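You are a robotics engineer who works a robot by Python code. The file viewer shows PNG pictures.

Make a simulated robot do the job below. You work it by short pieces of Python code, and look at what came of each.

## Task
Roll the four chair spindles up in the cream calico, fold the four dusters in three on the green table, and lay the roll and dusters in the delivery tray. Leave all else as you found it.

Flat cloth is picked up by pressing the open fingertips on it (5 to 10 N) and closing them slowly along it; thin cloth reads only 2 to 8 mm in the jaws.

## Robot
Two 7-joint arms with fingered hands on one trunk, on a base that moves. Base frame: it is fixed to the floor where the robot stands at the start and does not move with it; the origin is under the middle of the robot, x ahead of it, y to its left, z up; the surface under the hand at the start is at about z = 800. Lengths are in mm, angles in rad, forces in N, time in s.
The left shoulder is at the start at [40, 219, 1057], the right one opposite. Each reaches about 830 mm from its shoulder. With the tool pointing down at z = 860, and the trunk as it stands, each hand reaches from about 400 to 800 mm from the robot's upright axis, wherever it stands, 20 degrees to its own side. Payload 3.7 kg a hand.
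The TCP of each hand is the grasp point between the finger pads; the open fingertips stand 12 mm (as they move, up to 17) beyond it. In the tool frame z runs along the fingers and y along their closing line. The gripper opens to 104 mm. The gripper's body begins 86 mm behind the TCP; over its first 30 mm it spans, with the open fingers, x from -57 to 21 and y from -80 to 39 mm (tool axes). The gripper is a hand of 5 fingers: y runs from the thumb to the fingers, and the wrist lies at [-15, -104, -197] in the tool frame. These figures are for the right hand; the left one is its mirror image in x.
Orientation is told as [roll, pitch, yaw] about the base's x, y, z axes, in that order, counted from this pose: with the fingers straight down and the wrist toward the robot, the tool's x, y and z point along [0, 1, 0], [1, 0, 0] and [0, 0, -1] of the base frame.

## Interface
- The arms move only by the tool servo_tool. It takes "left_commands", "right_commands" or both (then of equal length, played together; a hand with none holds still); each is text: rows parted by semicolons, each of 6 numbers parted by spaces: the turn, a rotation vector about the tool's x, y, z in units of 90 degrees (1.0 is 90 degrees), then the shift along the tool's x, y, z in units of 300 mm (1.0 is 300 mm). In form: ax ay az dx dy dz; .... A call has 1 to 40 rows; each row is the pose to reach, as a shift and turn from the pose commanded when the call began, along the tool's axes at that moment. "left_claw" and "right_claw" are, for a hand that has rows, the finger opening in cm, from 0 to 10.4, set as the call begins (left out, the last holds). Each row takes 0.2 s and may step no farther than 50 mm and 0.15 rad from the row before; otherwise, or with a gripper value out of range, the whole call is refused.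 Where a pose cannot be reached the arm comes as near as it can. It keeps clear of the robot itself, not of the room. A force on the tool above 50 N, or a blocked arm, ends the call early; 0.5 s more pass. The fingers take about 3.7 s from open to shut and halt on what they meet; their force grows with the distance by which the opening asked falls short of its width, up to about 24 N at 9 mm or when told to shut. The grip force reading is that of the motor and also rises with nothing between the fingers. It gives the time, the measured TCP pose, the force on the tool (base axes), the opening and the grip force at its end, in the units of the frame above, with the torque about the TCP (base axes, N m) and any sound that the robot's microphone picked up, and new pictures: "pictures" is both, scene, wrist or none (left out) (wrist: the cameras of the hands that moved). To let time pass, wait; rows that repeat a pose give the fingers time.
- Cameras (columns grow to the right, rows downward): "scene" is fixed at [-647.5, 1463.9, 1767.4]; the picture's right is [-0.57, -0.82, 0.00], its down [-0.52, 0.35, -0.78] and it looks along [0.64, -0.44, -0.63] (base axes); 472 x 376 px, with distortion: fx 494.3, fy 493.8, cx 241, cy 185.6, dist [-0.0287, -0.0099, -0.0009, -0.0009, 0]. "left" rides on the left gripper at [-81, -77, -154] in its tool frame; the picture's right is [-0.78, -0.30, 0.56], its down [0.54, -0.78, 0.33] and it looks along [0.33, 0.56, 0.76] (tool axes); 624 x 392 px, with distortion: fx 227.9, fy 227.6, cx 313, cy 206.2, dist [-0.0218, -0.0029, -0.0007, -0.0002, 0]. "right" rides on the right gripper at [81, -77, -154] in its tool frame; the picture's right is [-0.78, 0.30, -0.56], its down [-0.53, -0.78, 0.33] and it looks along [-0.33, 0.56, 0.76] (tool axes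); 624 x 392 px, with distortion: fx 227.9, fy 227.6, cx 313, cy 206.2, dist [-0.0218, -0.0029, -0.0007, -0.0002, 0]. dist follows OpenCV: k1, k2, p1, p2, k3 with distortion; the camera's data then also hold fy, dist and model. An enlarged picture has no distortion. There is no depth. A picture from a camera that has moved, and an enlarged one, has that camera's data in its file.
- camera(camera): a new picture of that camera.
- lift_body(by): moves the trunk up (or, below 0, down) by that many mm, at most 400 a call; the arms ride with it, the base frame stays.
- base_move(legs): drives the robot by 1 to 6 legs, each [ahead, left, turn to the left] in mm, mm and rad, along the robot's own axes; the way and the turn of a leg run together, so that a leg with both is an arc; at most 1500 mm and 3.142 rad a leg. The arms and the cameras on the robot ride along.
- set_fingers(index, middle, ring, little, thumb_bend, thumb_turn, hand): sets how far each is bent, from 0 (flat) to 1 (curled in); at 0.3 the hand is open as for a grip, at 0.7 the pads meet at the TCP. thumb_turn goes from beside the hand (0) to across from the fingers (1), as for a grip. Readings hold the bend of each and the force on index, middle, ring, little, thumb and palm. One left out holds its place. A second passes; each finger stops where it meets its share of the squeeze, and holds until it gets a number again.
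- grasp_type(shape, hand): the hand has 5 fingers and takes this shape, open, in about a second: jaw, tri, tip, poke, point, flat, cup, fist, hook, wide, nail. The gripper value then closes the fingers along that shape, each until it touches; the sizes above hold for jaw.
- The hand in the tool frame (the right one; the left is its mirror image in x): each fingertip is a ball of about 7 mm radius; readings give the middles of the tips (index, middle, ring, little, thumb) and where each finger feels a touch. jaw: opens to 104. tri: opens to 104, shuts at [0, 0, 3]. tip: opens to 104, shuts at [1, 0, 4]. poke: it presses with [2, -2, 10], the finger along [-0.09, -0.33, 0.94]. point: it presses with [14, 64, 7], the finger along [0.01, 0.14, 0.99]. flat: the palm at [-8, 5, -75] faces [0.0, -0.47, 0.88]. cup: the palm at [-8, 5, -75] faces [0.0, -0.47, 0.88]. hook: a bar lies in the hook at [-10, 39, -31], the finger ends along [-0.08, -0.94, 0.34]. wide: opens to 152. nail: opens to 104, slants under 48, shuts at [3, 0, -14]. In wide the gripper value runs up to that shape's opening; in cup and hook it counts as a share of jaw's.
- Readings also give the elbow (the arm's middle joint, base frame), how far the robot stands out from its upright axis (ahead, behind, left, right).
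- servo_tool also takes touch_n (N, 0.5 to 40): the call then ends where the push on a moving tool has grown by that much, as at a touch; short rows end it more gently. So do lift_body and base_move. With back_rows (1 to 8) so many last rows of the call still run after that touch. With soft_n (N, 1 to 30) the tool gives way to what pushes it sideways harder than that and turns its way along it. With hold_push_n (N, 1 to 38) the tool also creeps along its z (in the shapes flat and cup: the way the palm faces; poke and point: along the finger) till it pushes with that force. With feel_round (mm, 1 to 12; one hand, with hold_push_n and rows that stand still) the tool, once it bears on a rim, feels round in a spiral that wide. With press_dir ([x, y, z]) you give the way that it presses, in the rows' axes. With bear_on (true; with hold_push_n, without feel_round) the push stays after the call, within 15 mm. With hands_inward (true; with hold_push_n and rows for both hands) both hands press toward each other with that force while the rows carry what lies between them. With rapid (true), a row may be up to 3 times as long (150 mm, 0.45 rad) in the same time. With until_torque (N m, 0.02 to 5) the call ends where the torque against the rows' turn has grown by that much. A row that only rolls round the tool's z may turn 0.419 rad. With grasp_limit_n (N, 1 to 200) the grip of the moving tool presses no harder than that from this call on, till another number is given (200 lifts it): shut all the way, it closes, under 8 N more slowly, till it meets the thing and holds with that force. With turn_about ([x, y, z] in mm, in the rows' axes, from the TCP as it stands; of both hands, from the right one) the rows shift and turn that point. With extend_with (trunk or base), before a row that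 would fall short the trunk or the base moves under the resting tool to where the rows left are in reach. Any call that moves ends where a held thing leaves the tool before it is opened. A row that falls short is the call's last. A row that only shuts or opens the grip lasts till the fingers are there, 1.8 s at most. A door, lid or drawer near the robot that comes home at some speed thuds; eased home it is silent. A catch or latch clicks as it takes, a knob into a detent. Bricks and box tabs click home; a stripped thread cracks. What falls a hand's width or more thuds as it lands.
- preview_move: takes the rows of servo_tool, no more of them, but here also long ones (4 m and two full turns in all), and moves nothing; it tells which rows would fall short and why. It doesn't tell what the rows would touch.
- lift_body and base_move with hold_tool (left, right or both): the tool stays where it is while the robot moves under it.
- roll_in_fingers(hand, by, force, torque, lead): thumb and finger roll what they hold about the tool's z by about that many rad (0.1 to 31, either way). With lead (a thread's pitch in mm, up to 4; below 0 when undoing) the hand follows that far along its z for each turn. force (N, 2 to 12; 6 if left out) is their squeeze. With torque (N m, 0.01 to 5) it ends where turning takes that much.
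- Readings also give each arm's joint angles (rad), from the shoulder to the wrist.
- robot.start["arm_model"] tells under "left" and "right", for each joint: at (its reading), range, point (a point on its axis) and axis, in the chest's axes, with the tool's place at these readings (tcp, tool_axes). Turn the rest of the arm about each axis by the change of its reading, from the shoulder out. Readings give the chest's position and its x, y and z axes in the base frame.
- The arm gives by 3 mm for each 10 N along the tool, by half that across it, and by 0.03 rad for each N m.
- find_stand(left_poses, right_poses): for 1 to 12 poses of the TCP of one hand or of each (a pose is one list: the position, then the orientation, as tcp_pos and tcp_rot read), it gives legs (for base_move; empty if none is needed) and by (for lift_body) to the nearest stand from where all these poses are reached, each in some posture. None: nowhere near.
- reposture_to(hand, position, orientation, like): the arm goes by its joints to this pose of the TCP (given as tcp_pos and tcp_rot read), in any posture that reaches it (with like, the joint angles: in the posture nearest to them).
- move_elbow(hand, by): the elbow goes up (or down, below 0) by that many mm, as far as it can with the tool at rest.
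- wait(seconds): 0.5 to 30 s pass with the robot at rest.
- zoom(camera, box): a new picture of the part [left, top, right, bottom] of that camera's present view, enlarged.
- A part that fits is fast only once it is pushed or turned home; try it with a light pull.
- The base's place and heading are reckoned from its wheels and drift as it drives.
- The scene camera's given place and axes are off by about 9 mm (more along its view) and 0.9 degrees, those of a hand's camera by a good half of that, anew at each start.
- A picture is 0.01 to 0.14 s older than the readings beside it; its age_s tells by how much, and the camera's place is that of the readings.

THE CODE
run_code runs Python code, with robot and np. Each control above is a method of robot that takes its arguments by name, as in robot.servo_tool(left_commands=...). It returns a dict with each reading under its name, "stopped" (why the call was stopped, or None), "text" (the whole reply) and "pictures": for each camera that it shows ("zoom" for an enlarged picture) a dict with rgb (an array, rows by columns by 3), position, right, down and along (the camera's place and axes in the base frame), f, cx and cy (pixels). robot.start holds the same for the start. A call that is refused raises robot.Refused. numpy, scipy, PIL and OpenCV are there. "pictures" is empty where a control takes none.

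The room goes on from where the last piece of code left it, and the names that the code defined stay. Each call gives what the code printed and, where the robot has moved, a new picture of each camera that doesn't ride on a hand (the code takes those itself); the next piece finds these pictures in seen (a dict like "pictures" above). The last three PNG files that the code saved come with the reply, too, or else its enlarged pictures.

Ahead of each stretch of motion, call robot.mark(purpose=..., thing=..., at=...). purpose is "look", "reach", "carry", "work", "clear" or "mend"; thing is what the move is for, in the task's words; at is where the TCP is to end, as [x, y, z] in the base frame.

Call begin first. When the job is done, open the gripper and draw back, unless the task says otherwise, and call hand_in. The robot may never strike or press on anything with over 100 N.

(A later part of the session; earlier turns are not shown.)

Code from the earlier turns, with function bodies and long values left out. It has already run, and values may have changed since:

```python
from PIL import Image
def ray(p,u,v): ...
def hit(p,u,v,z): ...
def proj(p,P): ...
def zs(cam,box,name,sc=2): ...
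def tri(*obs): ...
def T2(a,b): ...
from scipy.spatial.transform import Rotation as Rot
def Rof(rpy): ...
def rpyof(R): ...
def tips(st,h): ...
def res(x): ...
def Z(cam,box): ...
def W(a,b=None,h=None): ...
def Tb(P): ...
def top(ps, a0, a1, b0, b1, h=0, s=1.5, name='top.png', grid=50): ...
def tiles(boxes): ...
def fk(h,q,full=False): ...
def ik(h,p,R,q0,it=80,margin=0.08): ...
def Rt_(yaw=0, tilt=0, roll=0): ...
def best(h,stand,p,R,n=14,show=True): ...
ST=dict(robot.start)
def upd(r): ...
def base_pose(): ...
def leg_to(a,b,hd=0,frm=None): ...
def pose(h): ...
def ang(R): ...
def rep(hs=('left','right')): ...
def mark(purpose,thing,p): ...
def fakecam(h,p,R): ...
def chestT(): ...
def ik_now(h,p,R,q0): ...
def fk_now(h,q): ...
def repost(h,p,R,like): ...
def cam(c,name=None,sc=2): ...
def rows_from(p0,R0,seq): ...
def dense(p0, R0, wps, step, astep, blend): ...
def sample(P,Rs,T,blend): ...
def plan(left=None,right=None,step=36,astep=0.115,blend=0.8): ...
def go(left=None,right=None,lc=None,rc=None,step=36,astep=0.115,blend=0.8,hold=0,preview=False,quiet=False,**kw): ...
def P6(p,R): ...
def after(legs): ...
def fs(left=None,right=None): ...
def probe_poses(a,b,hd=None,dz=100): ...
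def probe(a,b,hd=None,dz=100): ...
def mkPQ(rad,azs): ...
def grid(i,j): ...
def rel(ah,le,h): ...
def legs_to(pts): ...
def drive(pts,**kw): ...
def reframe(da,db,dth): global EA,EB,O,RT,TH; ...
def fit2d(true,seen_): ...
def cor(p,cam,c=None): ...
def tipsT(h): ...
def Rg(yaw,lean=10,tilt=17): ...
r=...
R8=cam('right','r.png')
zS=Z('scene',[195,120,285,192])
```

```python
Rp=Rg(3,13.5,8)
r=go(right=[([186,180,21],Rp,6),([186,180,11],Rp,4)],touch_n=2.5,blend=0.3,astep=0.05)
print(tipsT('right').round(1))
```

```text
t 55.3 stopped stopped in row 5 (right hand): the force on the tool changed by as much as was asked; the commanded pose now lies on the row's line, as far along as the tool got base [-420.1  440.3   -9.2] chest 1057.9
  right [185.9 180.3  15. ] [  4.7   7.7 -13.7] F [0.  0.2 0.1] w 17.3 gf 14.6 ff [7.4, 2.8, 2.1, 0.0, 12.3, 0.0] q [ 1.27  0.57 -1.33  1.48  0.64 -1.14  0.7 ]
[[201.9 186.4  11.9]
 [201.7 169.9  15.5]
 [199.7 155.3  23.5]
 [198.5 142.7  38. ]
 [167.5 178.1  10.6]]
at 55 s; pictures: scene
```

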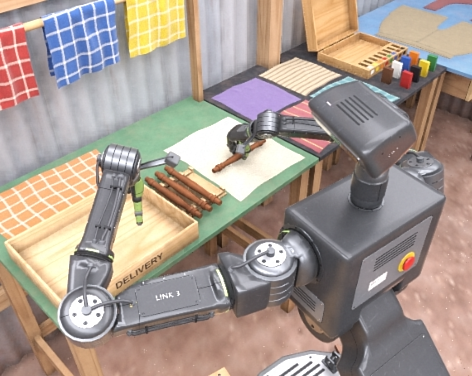

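```python
def stay(h,n=2,**kw):
    a={h+'_commands':'; '.join(['0 0 0 0 0 0']*n)}
    if 'c' in kw:a[h+'_claw']=kw.pop('c')/10
    return upd(robot.servo_tool(**a,**kw))
mark('clear','chair spindle',[186,180,60])
stay('right',1,c=32)
def pick_spindle(b,via):
    Rk=Rg(89.5,3,19)
    mark('reach','chair spindle',[168,b-1.5,28.5])
    go(right=via+[([168,b-4,75],Rk),([168,b-4,46],Rk,20)],quiet=True)
    r=go(right=[([168,b-4,28.7],Rk,5)],touch_n=6,blend=0.3)
    if r['stopped']: return False
    go(right=[([168,b-1.5,28.7],Rk,1)],rc=0,hold=3,blend=0,grasp_limit_n=12)
    print(tipsT('right').round(1));return True
ok=pick_spindle(399,[([186,180,65],Rp,20)])
R9=cam('right','r.png')
top([Z('scene',[160,110,320,215])],0,420,0,360,12,2.2,'a.png',20);
```

```text
t 62.4 stopped None base [-420.1  440.3   -9.2] chest 1058.3
  right [167.7 394.7  28.6] [90.6 19.2 -3.2] F [0.  0.1 0.3] w 32.9 gf 0.0 ff [0.1, 0.4, 0.0, 0.1, 0.0, 0.1] q [ 1.28  0.05 -0.99  0.57  1.9  -1.34 -1.43]
t 63.9 stopped None base [-420.1  440.3   -9.2] chest 1058.3
  right [168.7 397.8  28.6] [90.7 18.4 -3.2] F [-0.1  1.1  0.5] w 19.2 gf 11.4 ff [5.5, 3.9, 3.2, 0.1, 11.1, 0.0] q [ 1.29  0.04 -0.99  0.56  1.89 -1.34 -1.43]
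[[163.  414.6  29.1]
 [180.7 414.8  30.6]
 [196.3 412.1  32.9]
 [210.7 407.2  46.4]
 [168.7 381.9  20.6]]
at 64 s; pictures: scene, r.png, a.png
```

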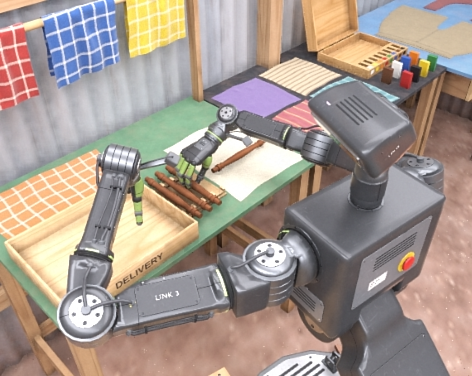

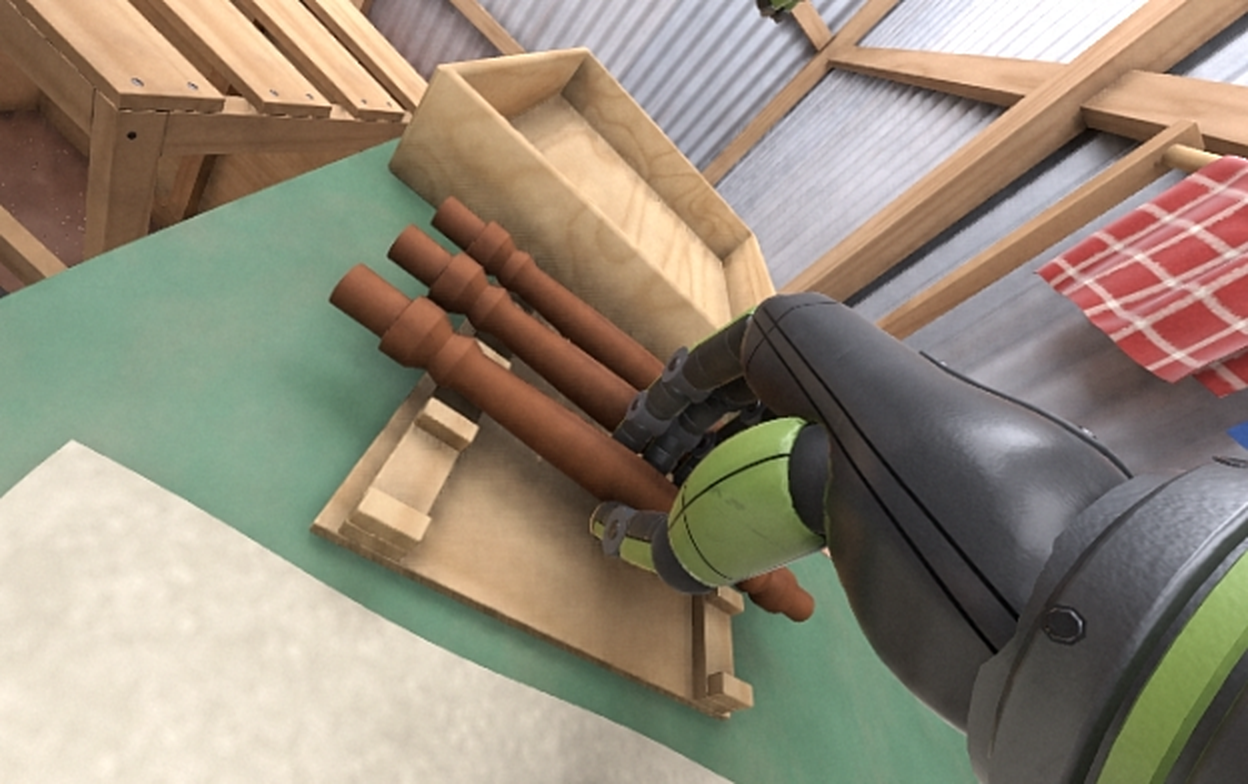

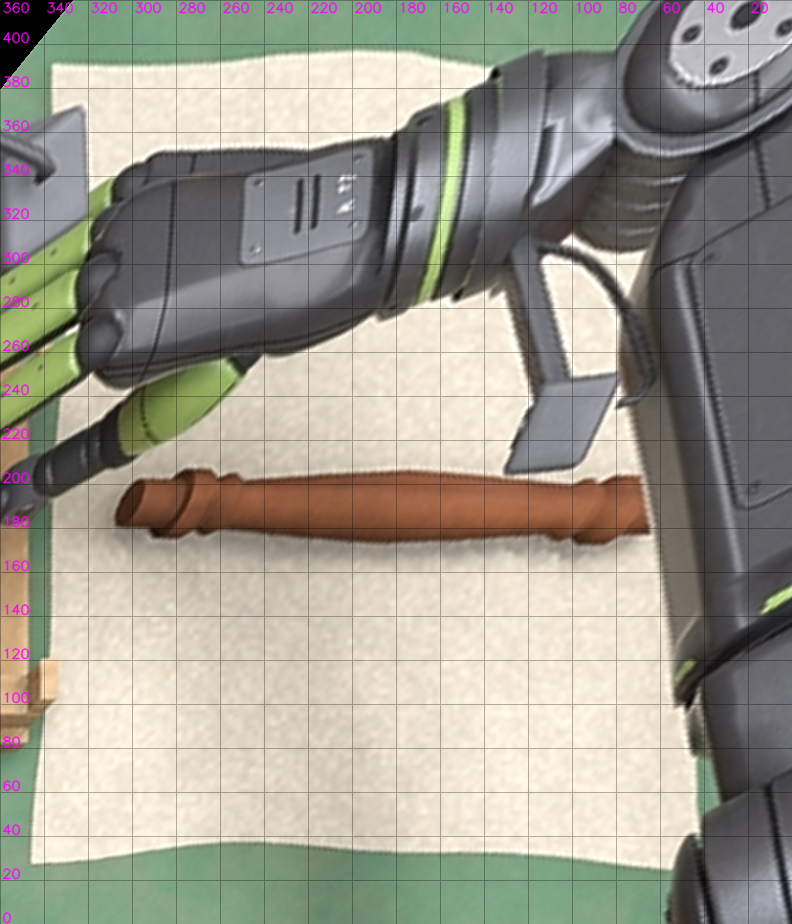

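```python
def carry_spindle(a,h,Rp,b0):
    Rk=pose('right')[1];p=pose('right')[0]
    mark('carry','chair spindle',[a,180,h])
    go(right=[([p[0],p[1],75],Rk,20),([(a+168)/2,(b0+180)/2,90],Rg(45,5,16)),([a,180,h+50],Rp),([a,180,h+16],Rp,20)])
    zS=Z('scene',[195,125,285,197]);R=cam('right')
    A=top([zS],60,260,30,330,h+12,2.2,None,0);B=top([R],60,260,30,330,h+12,2.2,None,0)
    top([zS],60,260,30,330,h+12,3,'a.png',20);top([R],60,260,30,330,h+12,3,'b.png',20)
Rp=Rg(2,5,13)
carry_spindle(142,15,Rp,398)
```

```text
t 68.4 stopped None base [-420.1  440.3   -9.2] chest 1058.8
  right [140.9 179.6  30.2] [ 3.1 12.8 -5. ] F [-0.4 -0.3  0.1] w 19.6 gf 11.6 ff [5.7, 3.9, 2.1, 0.0, 11.5, 0.0] q [ 1.17  0.75 -1.23  1.76  0.62 -1.1   0.84]
at 68 s; pictures: scene, a.png, b.png
```

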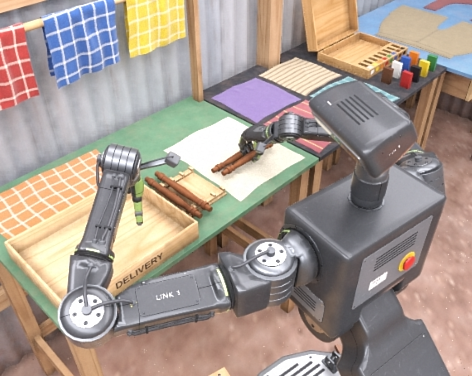

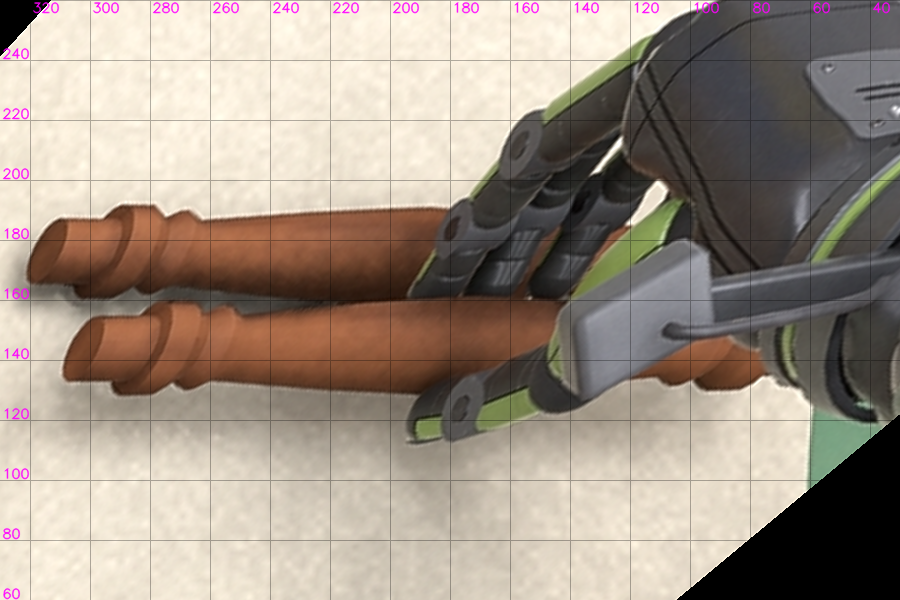

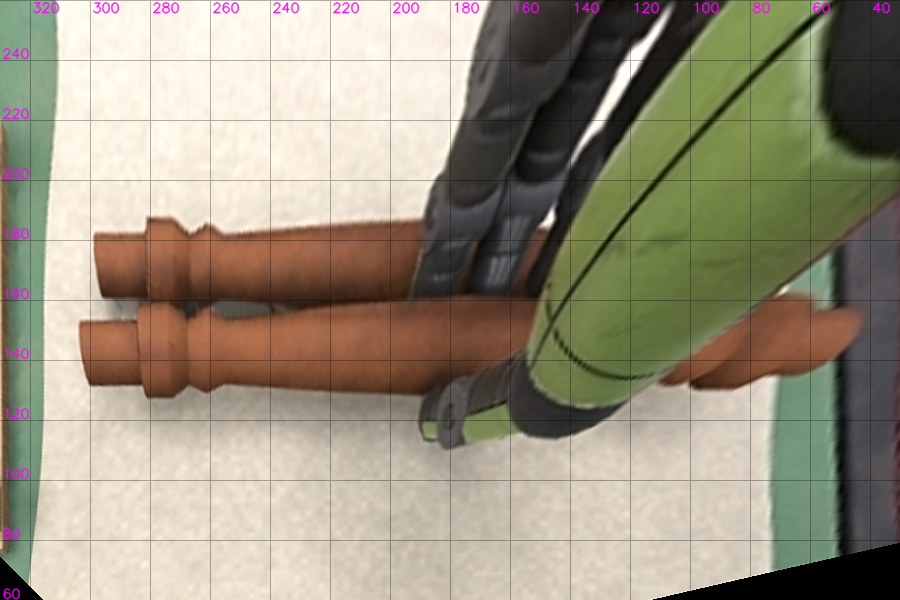

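```python
r=go(right=[([142,179,22],Rp,8),([142,179,11],Rp,4)],touch_n=2.5,blend=0.3)
print(tipsT('right').round(1),ST.get('right_touch'))
p=pose('right')[0]
if p[2]<19:
    mark('clear','chair spindle',[140,179,60])
    stay('right',1,c=28)
    go(right=[([141,179,50],Rp,20)],quiet=True,blend=0.3)
    def pick_spindle(b,via,lean=3):
        Rk=Rg(90-lean/3,lean,19)
        mark('reach','chair spindle',[168,b-1.5,28.5])
        go(right=via+[([168,b-4,75],Rk),([168,b-4,46],Rk,20)],rc=32,quiet=True)
        r=go(right=[([168,b-4,28.7],Rk,5)],touch_n=6,blend=0.3)
        if r['stopped']: return False
        go(right=[([168,b-1.5,28.7],Rk,1)],rc=0,hold=3,blend=0,grasp_limit_n=12)
        print(tipsT('right').round(1));return True
    ok=pick_spindle(437,[([145,200,80],Rg(12,5,14),25)],5)
cam('right','r.png')
top([Z('scene',[160,110,320,215])],0,420,0,360,12,2.2,'a.png',20);
```

```text
t 70.0 stopped stopped in row 5 (right hand): the force on the tool changed by as much as was asked; the commanded pose now lies on the row's line, as far along as the tool got base [-420.1  440.3   -9.2] chest 1058.8
  right [142.1 178.6  15.3] [ 3.1 12.8 -5. ] F [-0.2 -0.5  1.2] w 19.2 gf 11.6 ff [6.4, 4.1, 1.4, 0.0, 13.1, 0.1] q [ 1.14  0.74 -1.23  1.74  0.6  -1.08  0.84]
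[[158.7 184.8  13.9]
 [158.6 168.5  16. ]
 [158.  151.8  20. ]
 [153.7 137.3  33.6]
 [125.5 178.4   8.3]] [[5.4, 13.3, 4.1], [-11.2, 11.4, 5.0], [-27.3, 9.4, 1.0], None, [0.8, -13.2, 2.7]]
t 77.5 stopped None base [-420.1  440.3   -9.2] chest 1057.9
  right [168.3 434.1  28.8] [89.9 19.1 -5.3] F [ 0.1 -0.3  0.1] w 30.6 gf 0.1 ff [0.0, 0.0, 0.0, 0.0, 0.0, 0.1] q [ 1.27  0.02 -1.03  0.66  1.88 -1.23 -1.36]
t 79.0 stopped None base [-420.1  440.3   -9.2] chest 1057.9
  right [167.6 435.   29.3] [90.  19.1 -5.3] F [0.4 0.6 0.5] w 19.9 gf 11.8 ff [5.6, 3.0, 2.9, 0.1, 10.9, 0.0] q [ 1.26  0.03 -1.03  0.67  1.88 -1.23 -1.35]
[[162.4 453.3  31.2]
 [178.6 453.6  32.3]
 [195.8 449.8  36.2]
 [209.  443.1  49. ]
 [168.2 420.1  20.8]]
at 79 s; pictures: scene, r.png, a.png
```

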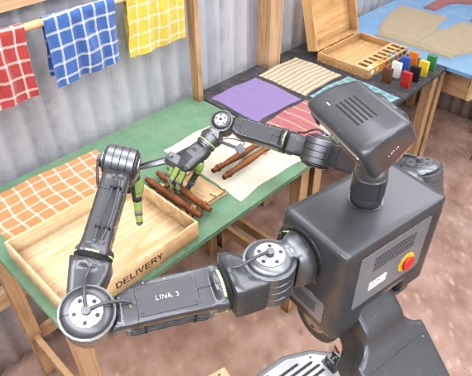

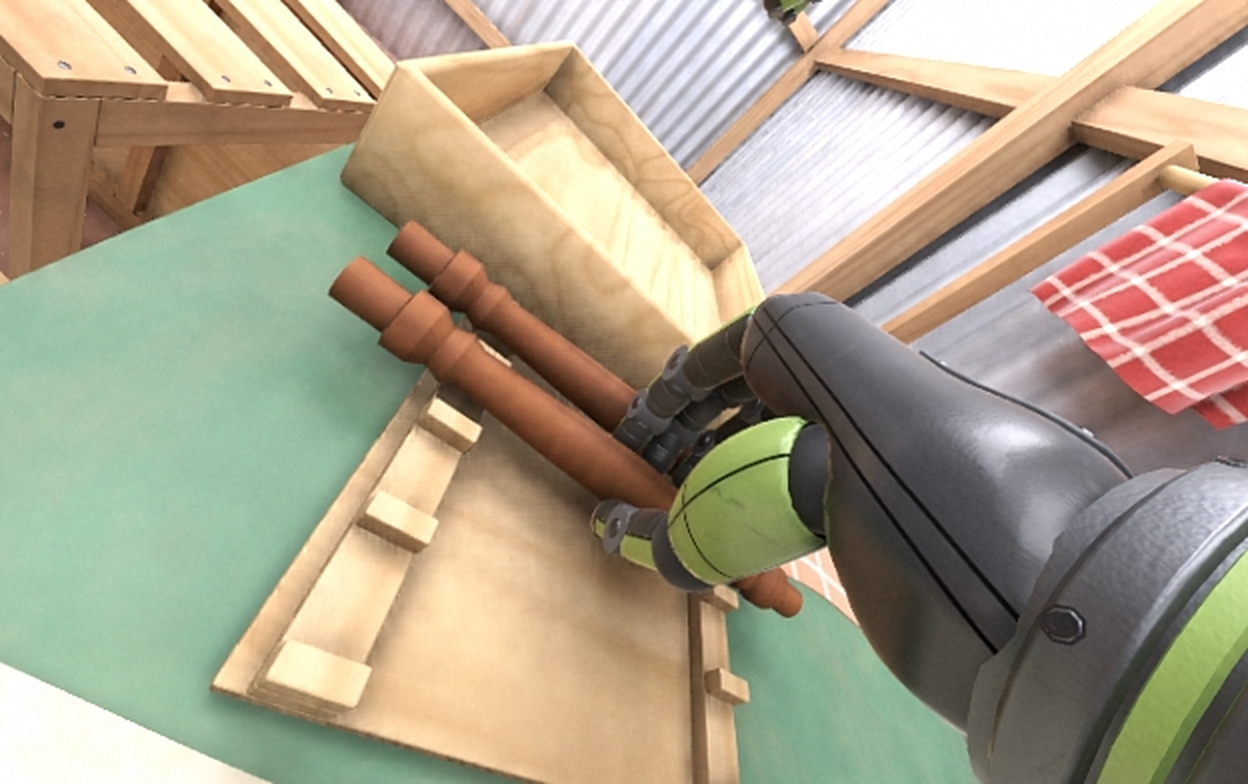

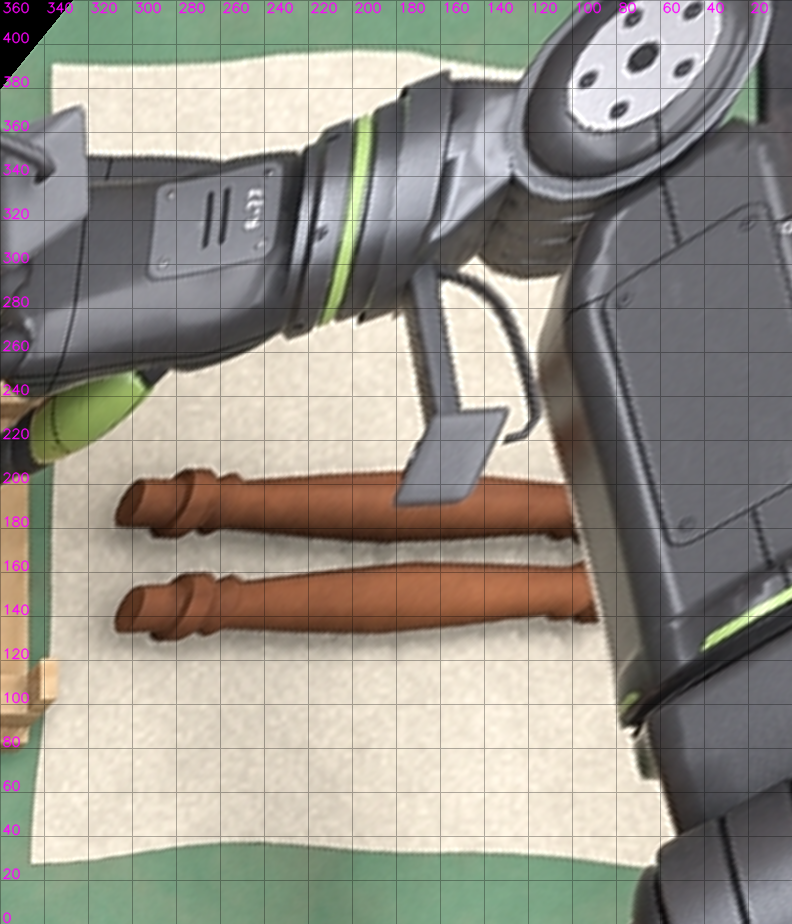

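```python
Rp=Rg(2,7,9);p,Rk=pose('right')
mark('carry','chair spindle',[127,179,15])
go(right=[([p[0],p[1],78],Rk,20),([140,300,92],Rg(45,6,14)),([98,179,62],Rp),([98,179,19],Rp,15)])
R=cam('right');top([R],60,260,30,330,13,3,'b.png',20)
top([Z('scene',[195,125,285,197])],60,260,30,330,13,3,'a.png',20);
```

```text
t 83.5 stopped None base [-420.1  440.3   -9.2] chest 1059.3
  right [ 97.9 178.6  20.6] [ 3.5  9.1 -7.6] F [-0.1  0.   0.1] w 18.4 gf 12.0 ff [5.6, 3.3, 2.2, 0.0, 10.5, 0.1] q [ 1.22  0.82 -1.34  1.9   0.64 -1.18  0.91]
at 84 s; pictures: scene, b.png, a.png
```

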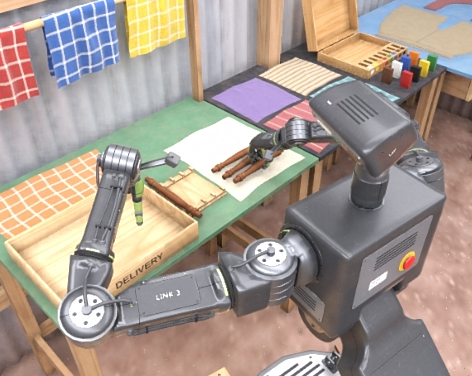

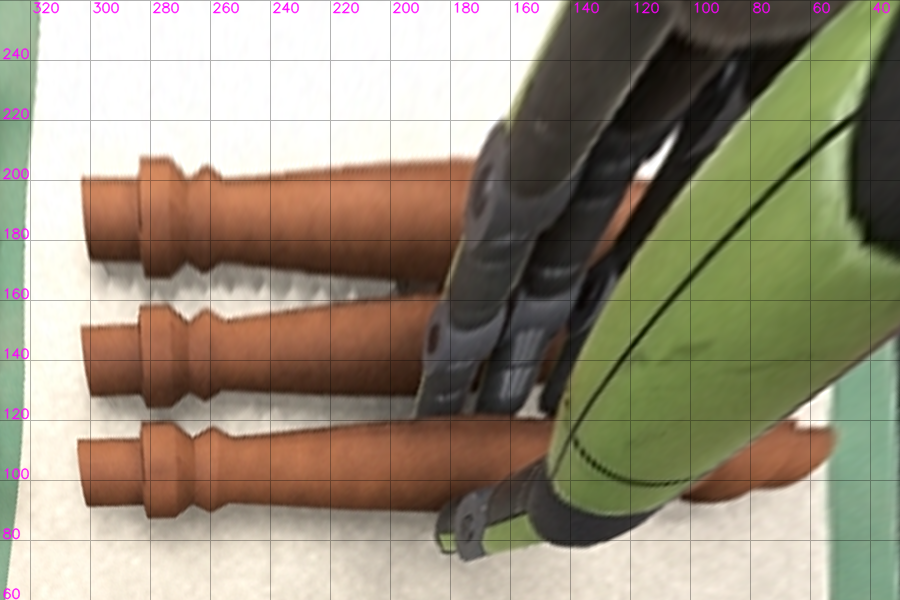

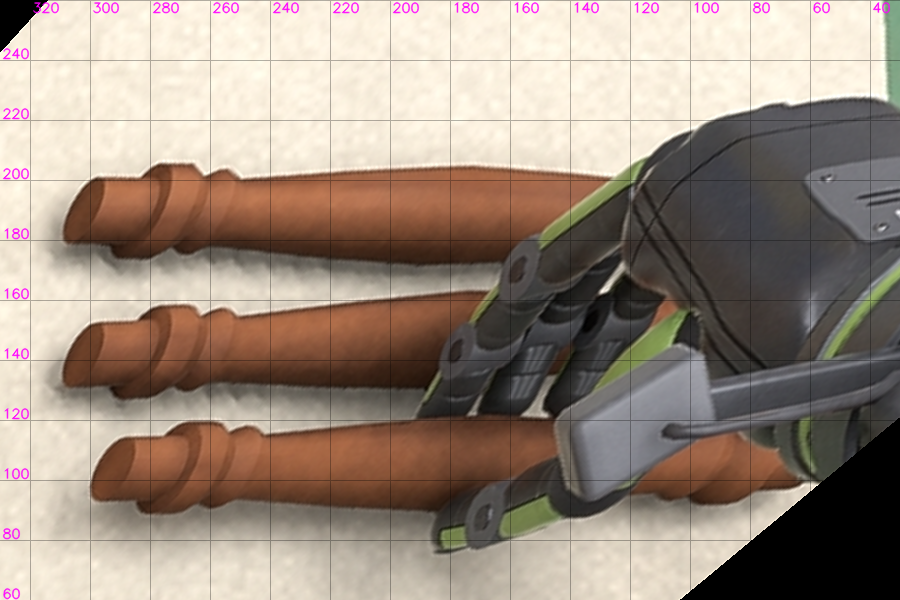

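```python
Rp=Rg(1.5,7,9)
r=go(right=[([101,179,17],Rp,4),([127,179,17],Rp,4)],touch_n=3,blend=0.3)
print(ST.get('right_touch'))
R=cam('right');top([R],60,260,30,330,13,3,'b.png',20)
top([Z('scene',[195,125,285,197])],60,260,30,330,13,3,'a.png',20);
```

```text
t 86.3 stopped None base [-420.1  440.3   -9.2] chest 1059.3
  right [127.8 178.9  16.9] [ 2.4  8.9 -6.8] F [-0.6  0.2  1.5] w 18.6 gf 12.0 ff [5.6, 3.9, 3.3, 0.1, 10.6, 0.0] q [ 1.23  0.75 -1.32  1.76  0.66 -1.15  0.87]
[[7.7, 12.6, 4.4], [-11.8, 16.8, 4.3], [-25.7, 9.8, 2.8], None, [-0.3, -9.9, 4.1]]
at 86 s; pictures: scene, b.png, a.png
```

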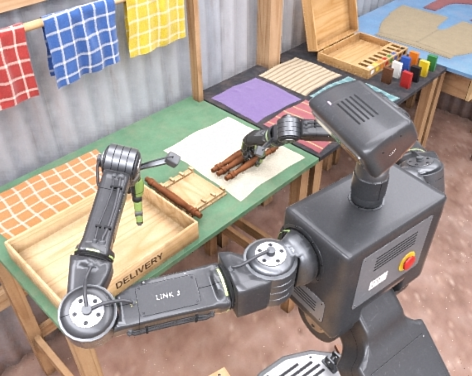

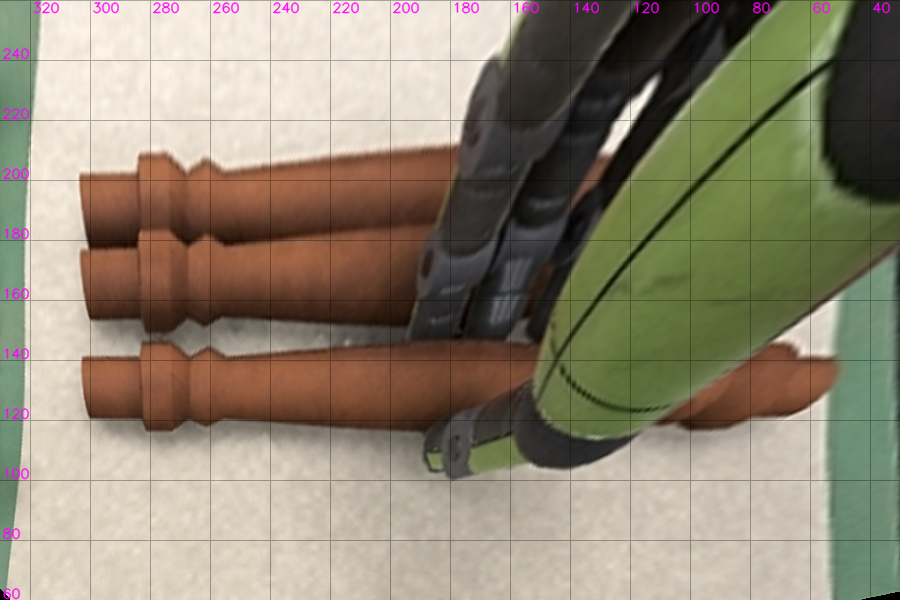

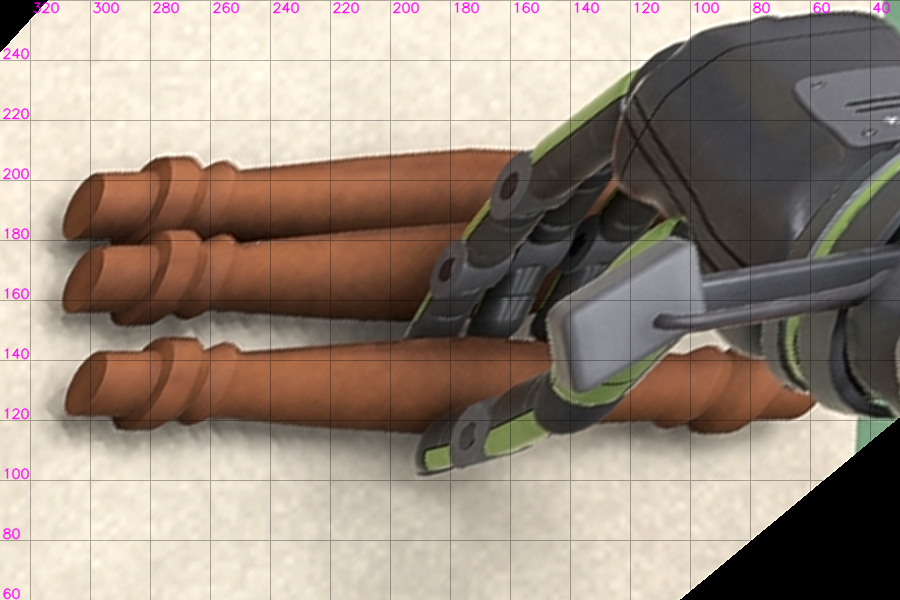

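```python
mark('clear','chair spindle',[122,179,55])
go(right=[([125,179,16],Rp,3)],rc=27,blend=0,hold=1,quiet=True)
go(right=[([124,179,50],Rp,15)],quiet=True,blend=0.3)
ok=pick_spindle(475,[([130,200,85],Rg(12,7,12),25)],7)
cam('right','r.png')
top([Z('scene',[160,110,320,215])],0,420,0,360,12,2.2,'a.png',20);
```

```text
t 94.2 stopped None base [-420.1  440.3   -9.2] chest 1058.8
  right [168.  470.   29.2] [89.9 19.  -7.6] F [0.1 0.1 0.3] w 31.4 gf 0.2 ff [0.3, 0.2, 0.0, 0.0, 0.0, 0.1] q [ 1.27 -0.01 -1.09  0.7   1.89 -1.13 -1.32]
t 95.6 stopped None base [-420.1  440.3   -9.2] chest 1058.8
  right [167.6 472.9  29. ] [90.3 18.6 -7.2] F [ 0.4 -0.6  1.7] w 20.9 gf 11.9 ff [5.8, 2.7, 2.1, 0.1, 10.2, 0.0] q [ 1.28 -0.03 -1.09  0.68  1.89 -1.14 -1.32]
[[161.9 490.1  29.9]
 [179.  489.7  31.7]
 [195.4 486.6  36.6]
 [209.  482.4  49.6]
 [167.6 457.2  21.9]]
at 96 s; pictures: scene, r.png, a.png
```

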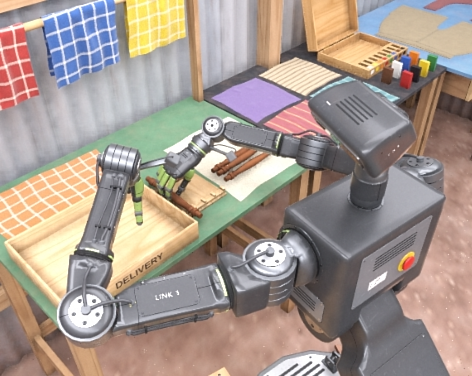

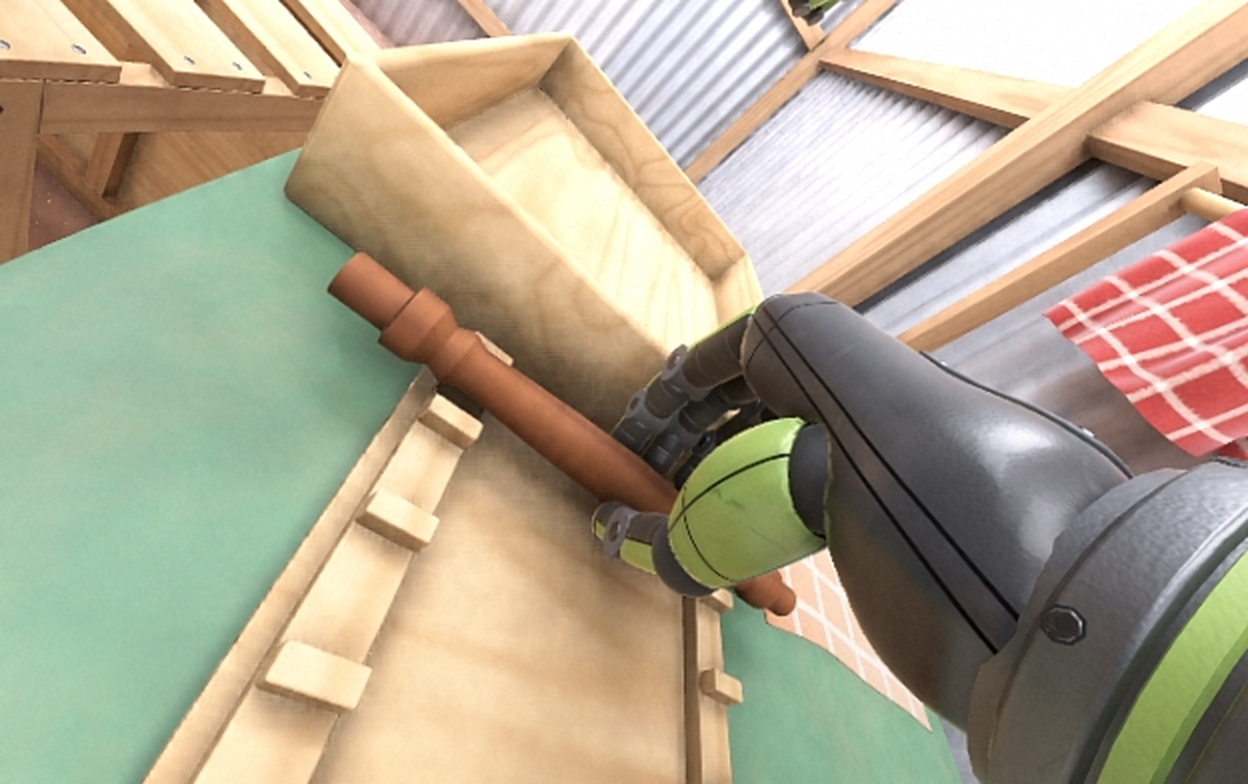

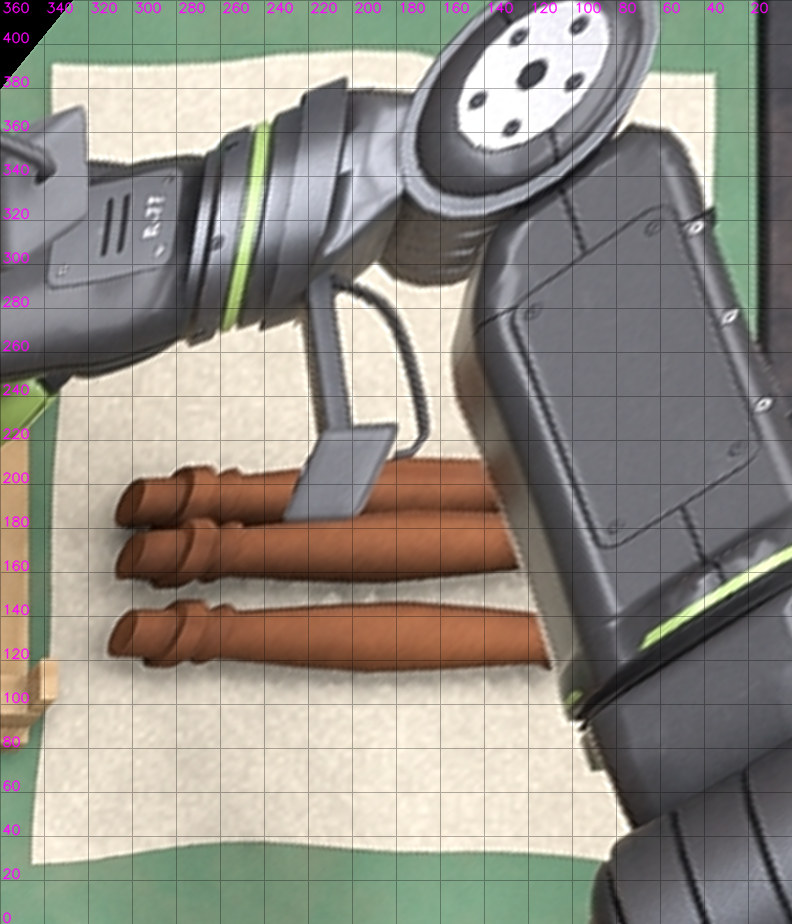

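```python
Rp=Rg(3.5,7,9);p,Rk=pose('right')
mark('carry','chair spindle',[180,179,37])
go(right=[([p[0],p[1]-3,82],Rk,20),([170,320,100],Rg(50,7,15)),([180,179,85],Rp),([180,179,48],Rp,15)])
R=cam('right');top([R],100,260,30,330,33,3,'b.png',20)
top([Z('scene',[195,125,285,197])],100,260,30,330,44,3,'a.png',20);top([R],100,260,30,330,44,3,'b.png',20);top([R],100,260,30,330,13,3,'c.png',20);
```

```text
t 99.9 stopped None base [-420.1  440.3   -9.2] chest 1058.5
  right [179.1 179.8  48. ] [ 4.4  8.9 -7.3] F [-0.3  0.1 -0.2] w 20.3 gf 12.0 ff [5.4, 2.8, 1.1, 0.0, 9.8, 0.0] q [ 1.39  0.65 -1.4   1.54  0.81 -1.06  0.75]
at 100 s; pictures: scene, a.png, b.png, c.png
```

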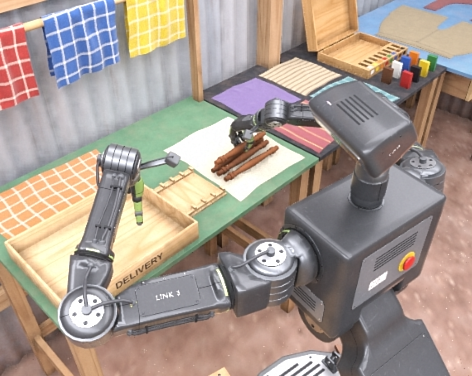

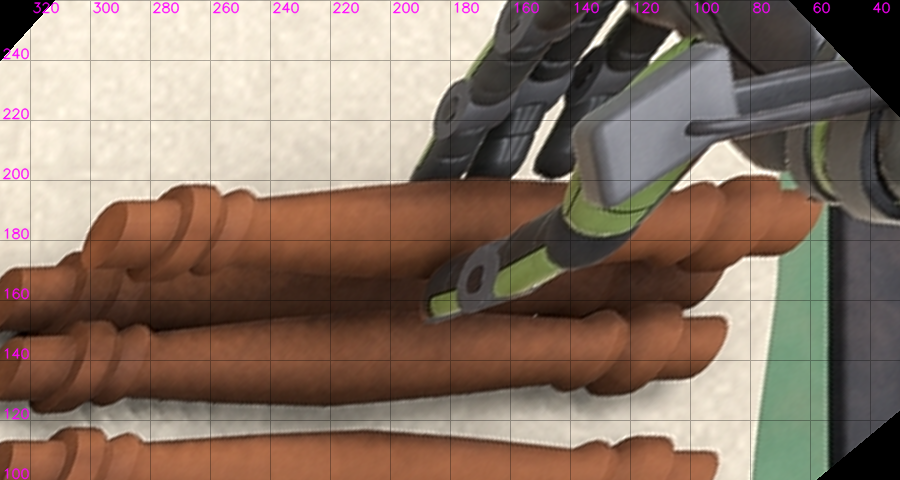

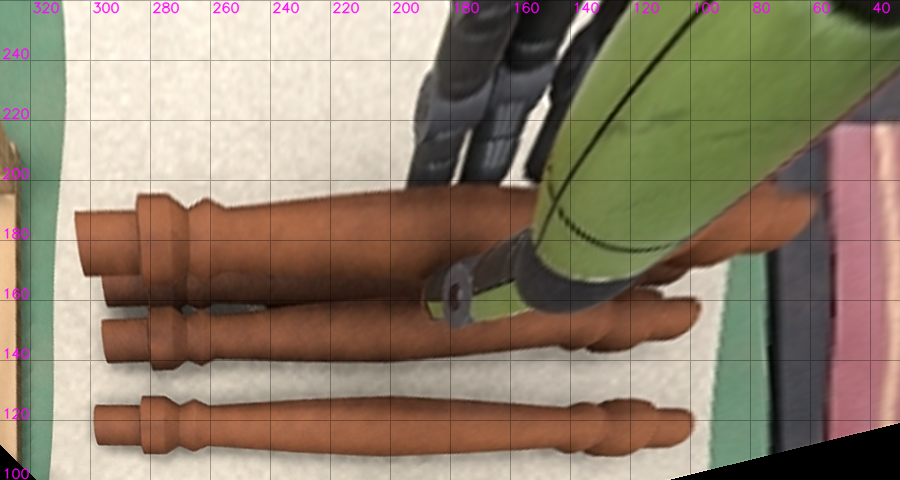

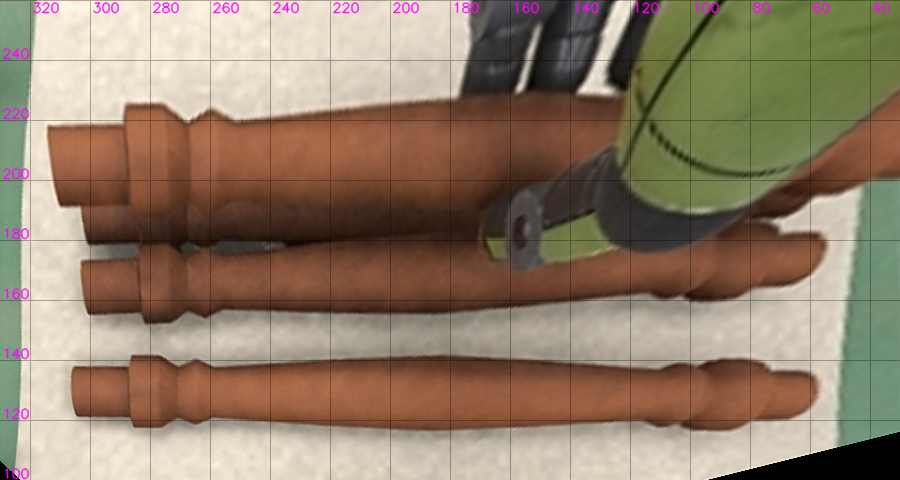

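```python
r=go(right=[([179,179.5,42],Rp,4),([179,179.5,35.5],Rp,2)],touch_n=1.5,blend=0.3)
mark('clear','chair spindle',[175,179,80])
stay('right',1,c=31)
go(right=[([179,179.5,75],Rp,12)],blend=0.3)
cam('right','r.png');z=Z('scene',[195,125,285,197]);Image.fromarray(z['rgb']).resize((944,752),Image.LANCZOS).save('a.png')
```

```text
t 102.1 stopped stopped in row 6 (right hand): the force on the tool changed by as much as was asked; the commanded pose now lies on the row's line, as far along as the tool got base [-420.1  440.3   -9.2] chest 1058.5
  right [179.  179.1  36.6] [ 4.4  9.3 -7.2] F [-0.1  0.1  1.3] w 20.3 gf 11.8 ff [5.6, 2.8, 2.1, 0.0, 9.9, 0.0] q [ 1.36  0.65 -1.41  1.54  0.78 -1.04  0.77]
t 104.4 stopped None base [-420.1  440.3   -9.2] chest 1058.5
  right [178.7 179.7  75.8] [ 5.   8.6 -7.1] F [-0.1 -0.1  0.2] w 31.0 gf 0.1 ff [0.1, 0.0, 0.1, 0.1, 0.0, 0.1] q [ 1.43  0.65 -1.37  1.54  0.86 -1.11  0.7 ]
at 104 s; pictures: scene, r.png, a.png
```

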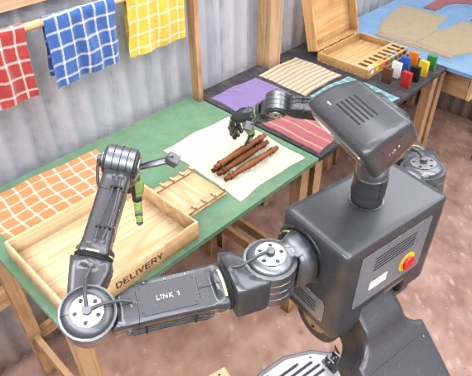

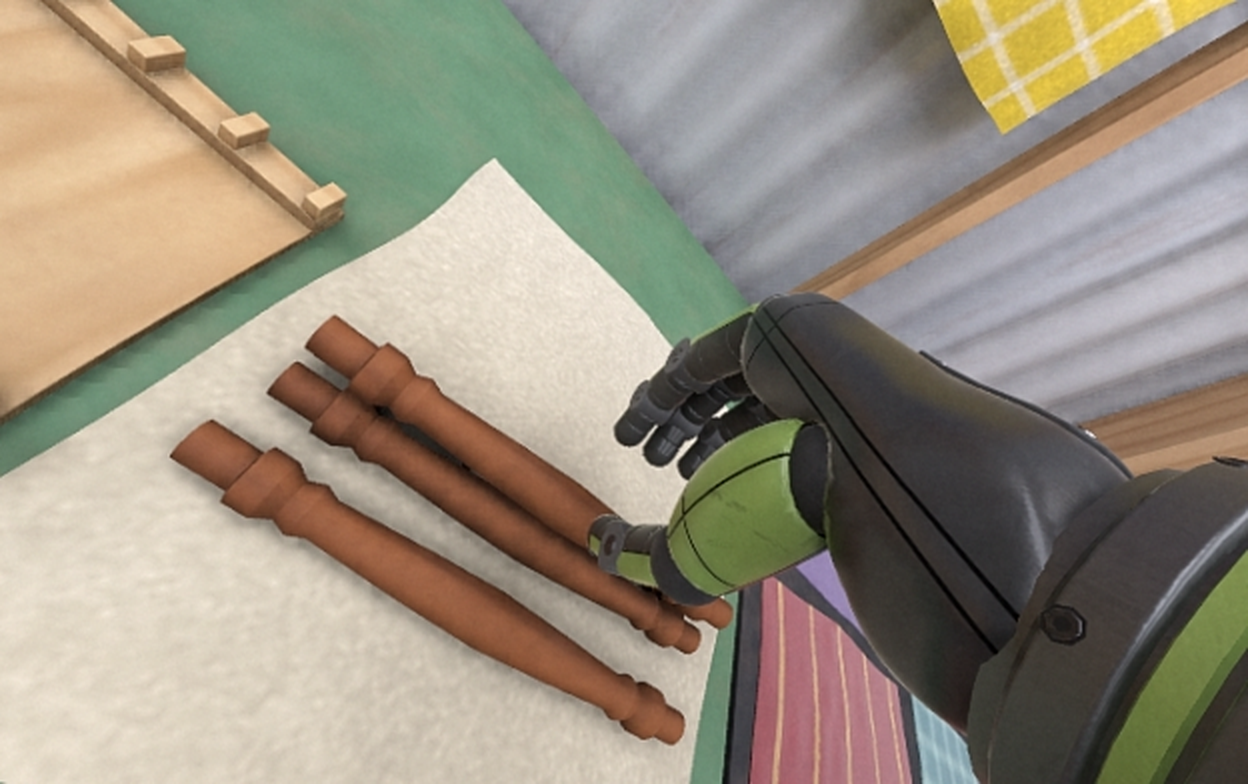

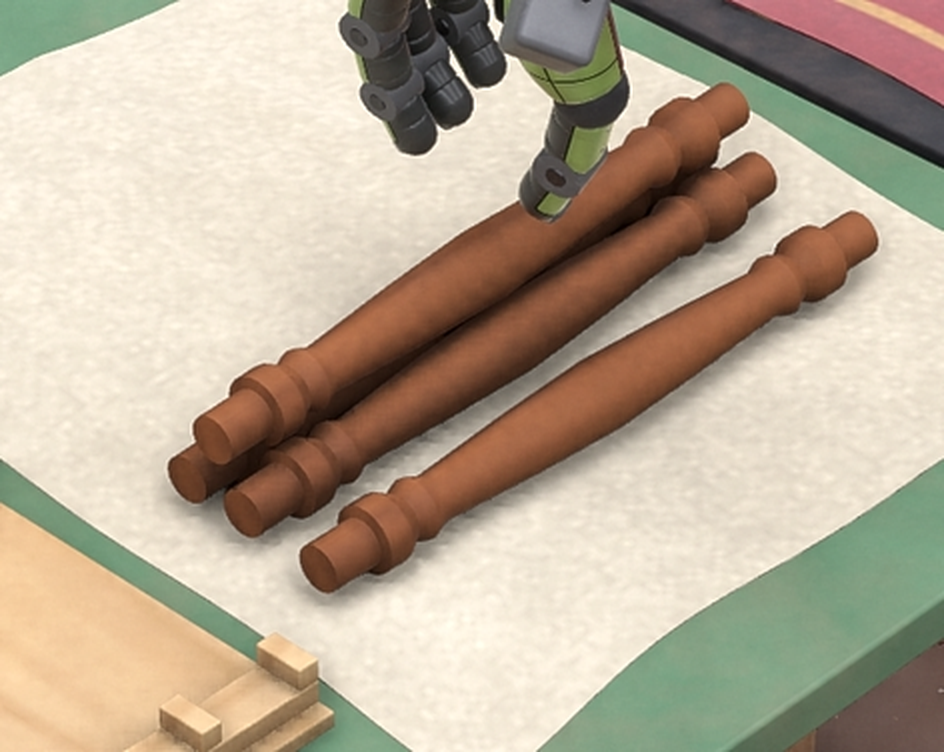

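```python
RL=Rt_(-15,1.5);RR=Rt_(15,1.5)
mark('reach','cream calico',[66,88,12])
S=dict(left=[([60,520,150],Rt_(-25,1)),([66,275,80],RL),([66,268,24],RL,18)],right=[([130,140,90],Rt_(8,5)),([66,88,70],RR),([64,88,24],RR,18)])
t=go(**S,preview=True)
if 'every row' in t: go(**S,lc=34,rc=34,grasp_limit_n=200)
print(tipsT('left').round(1),tipsT('right').round(1))
La=cam('left');Ra=cam('right')
top([La],0,240,0,380,0,2.8,'a.png',20);top([Ra],0,240,0,380,0,2.8,'b.png',20);
```

```text
17 rows; every row is in reach
left fingertips at the last pose, as now bent (base frame): [[370.0, 768.0, 820.0], [372.0, 785.0, 819.0], [375.0, 802.0, 823.0], [372.0, 817.0, 842.0], [254.0, 783.0, 818.0]]
right fingertips at the last pose, as now bent (base frame): [[361.0, 617.0, 818.0], [368.0, 601.0, 818.0], [376.0, 587.0, 822.0], [384.0, 574.0, 834.0], [323.0, 592.0, 818.0]]
t 108.9 stopped None base [-420.1  440.3   -9.2] chest 1059.3
  left [ 67.  267.9  23.6] [-15.1   1.5   0. ] F [-0.2  0.   0.3] w 32.7 gf 0.0 ff [0.0, 0.0, 0.0, 0.0, 0.0, 0.1] q [ 1.44  0.08 -1.55  1.55  0.78 -1.45  1.41]
  right [63.9 87.7 23.8] [14.6  1.5  0.2] F [-0.1  0.1  0.2] w 34.6 gf 0.0 ff [0.0, 0.0, 0.0, 0.0, 0.1, 0.1] q [ 1.27  1.09 -1.32  1.76  1.25 -0.93  0.3 ]
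[[ 88.6 255.6  20. ]
 [ 93.2 271.9  20.3]
 [ 99.1 287.4  24.3]
 [104.1 302.6  36.4]
 [ 42.2 274.4  20. ]] [[ 86.1  99.7  20.5]
 [ 89.6  83.1  20.6]
 [ 94.5  67.4  23.9]
 [100.6  53.6  35.5]
 [ 39.8  81.5  20.2]]
at 109 s; pictures: scene, a.png, b.png
```

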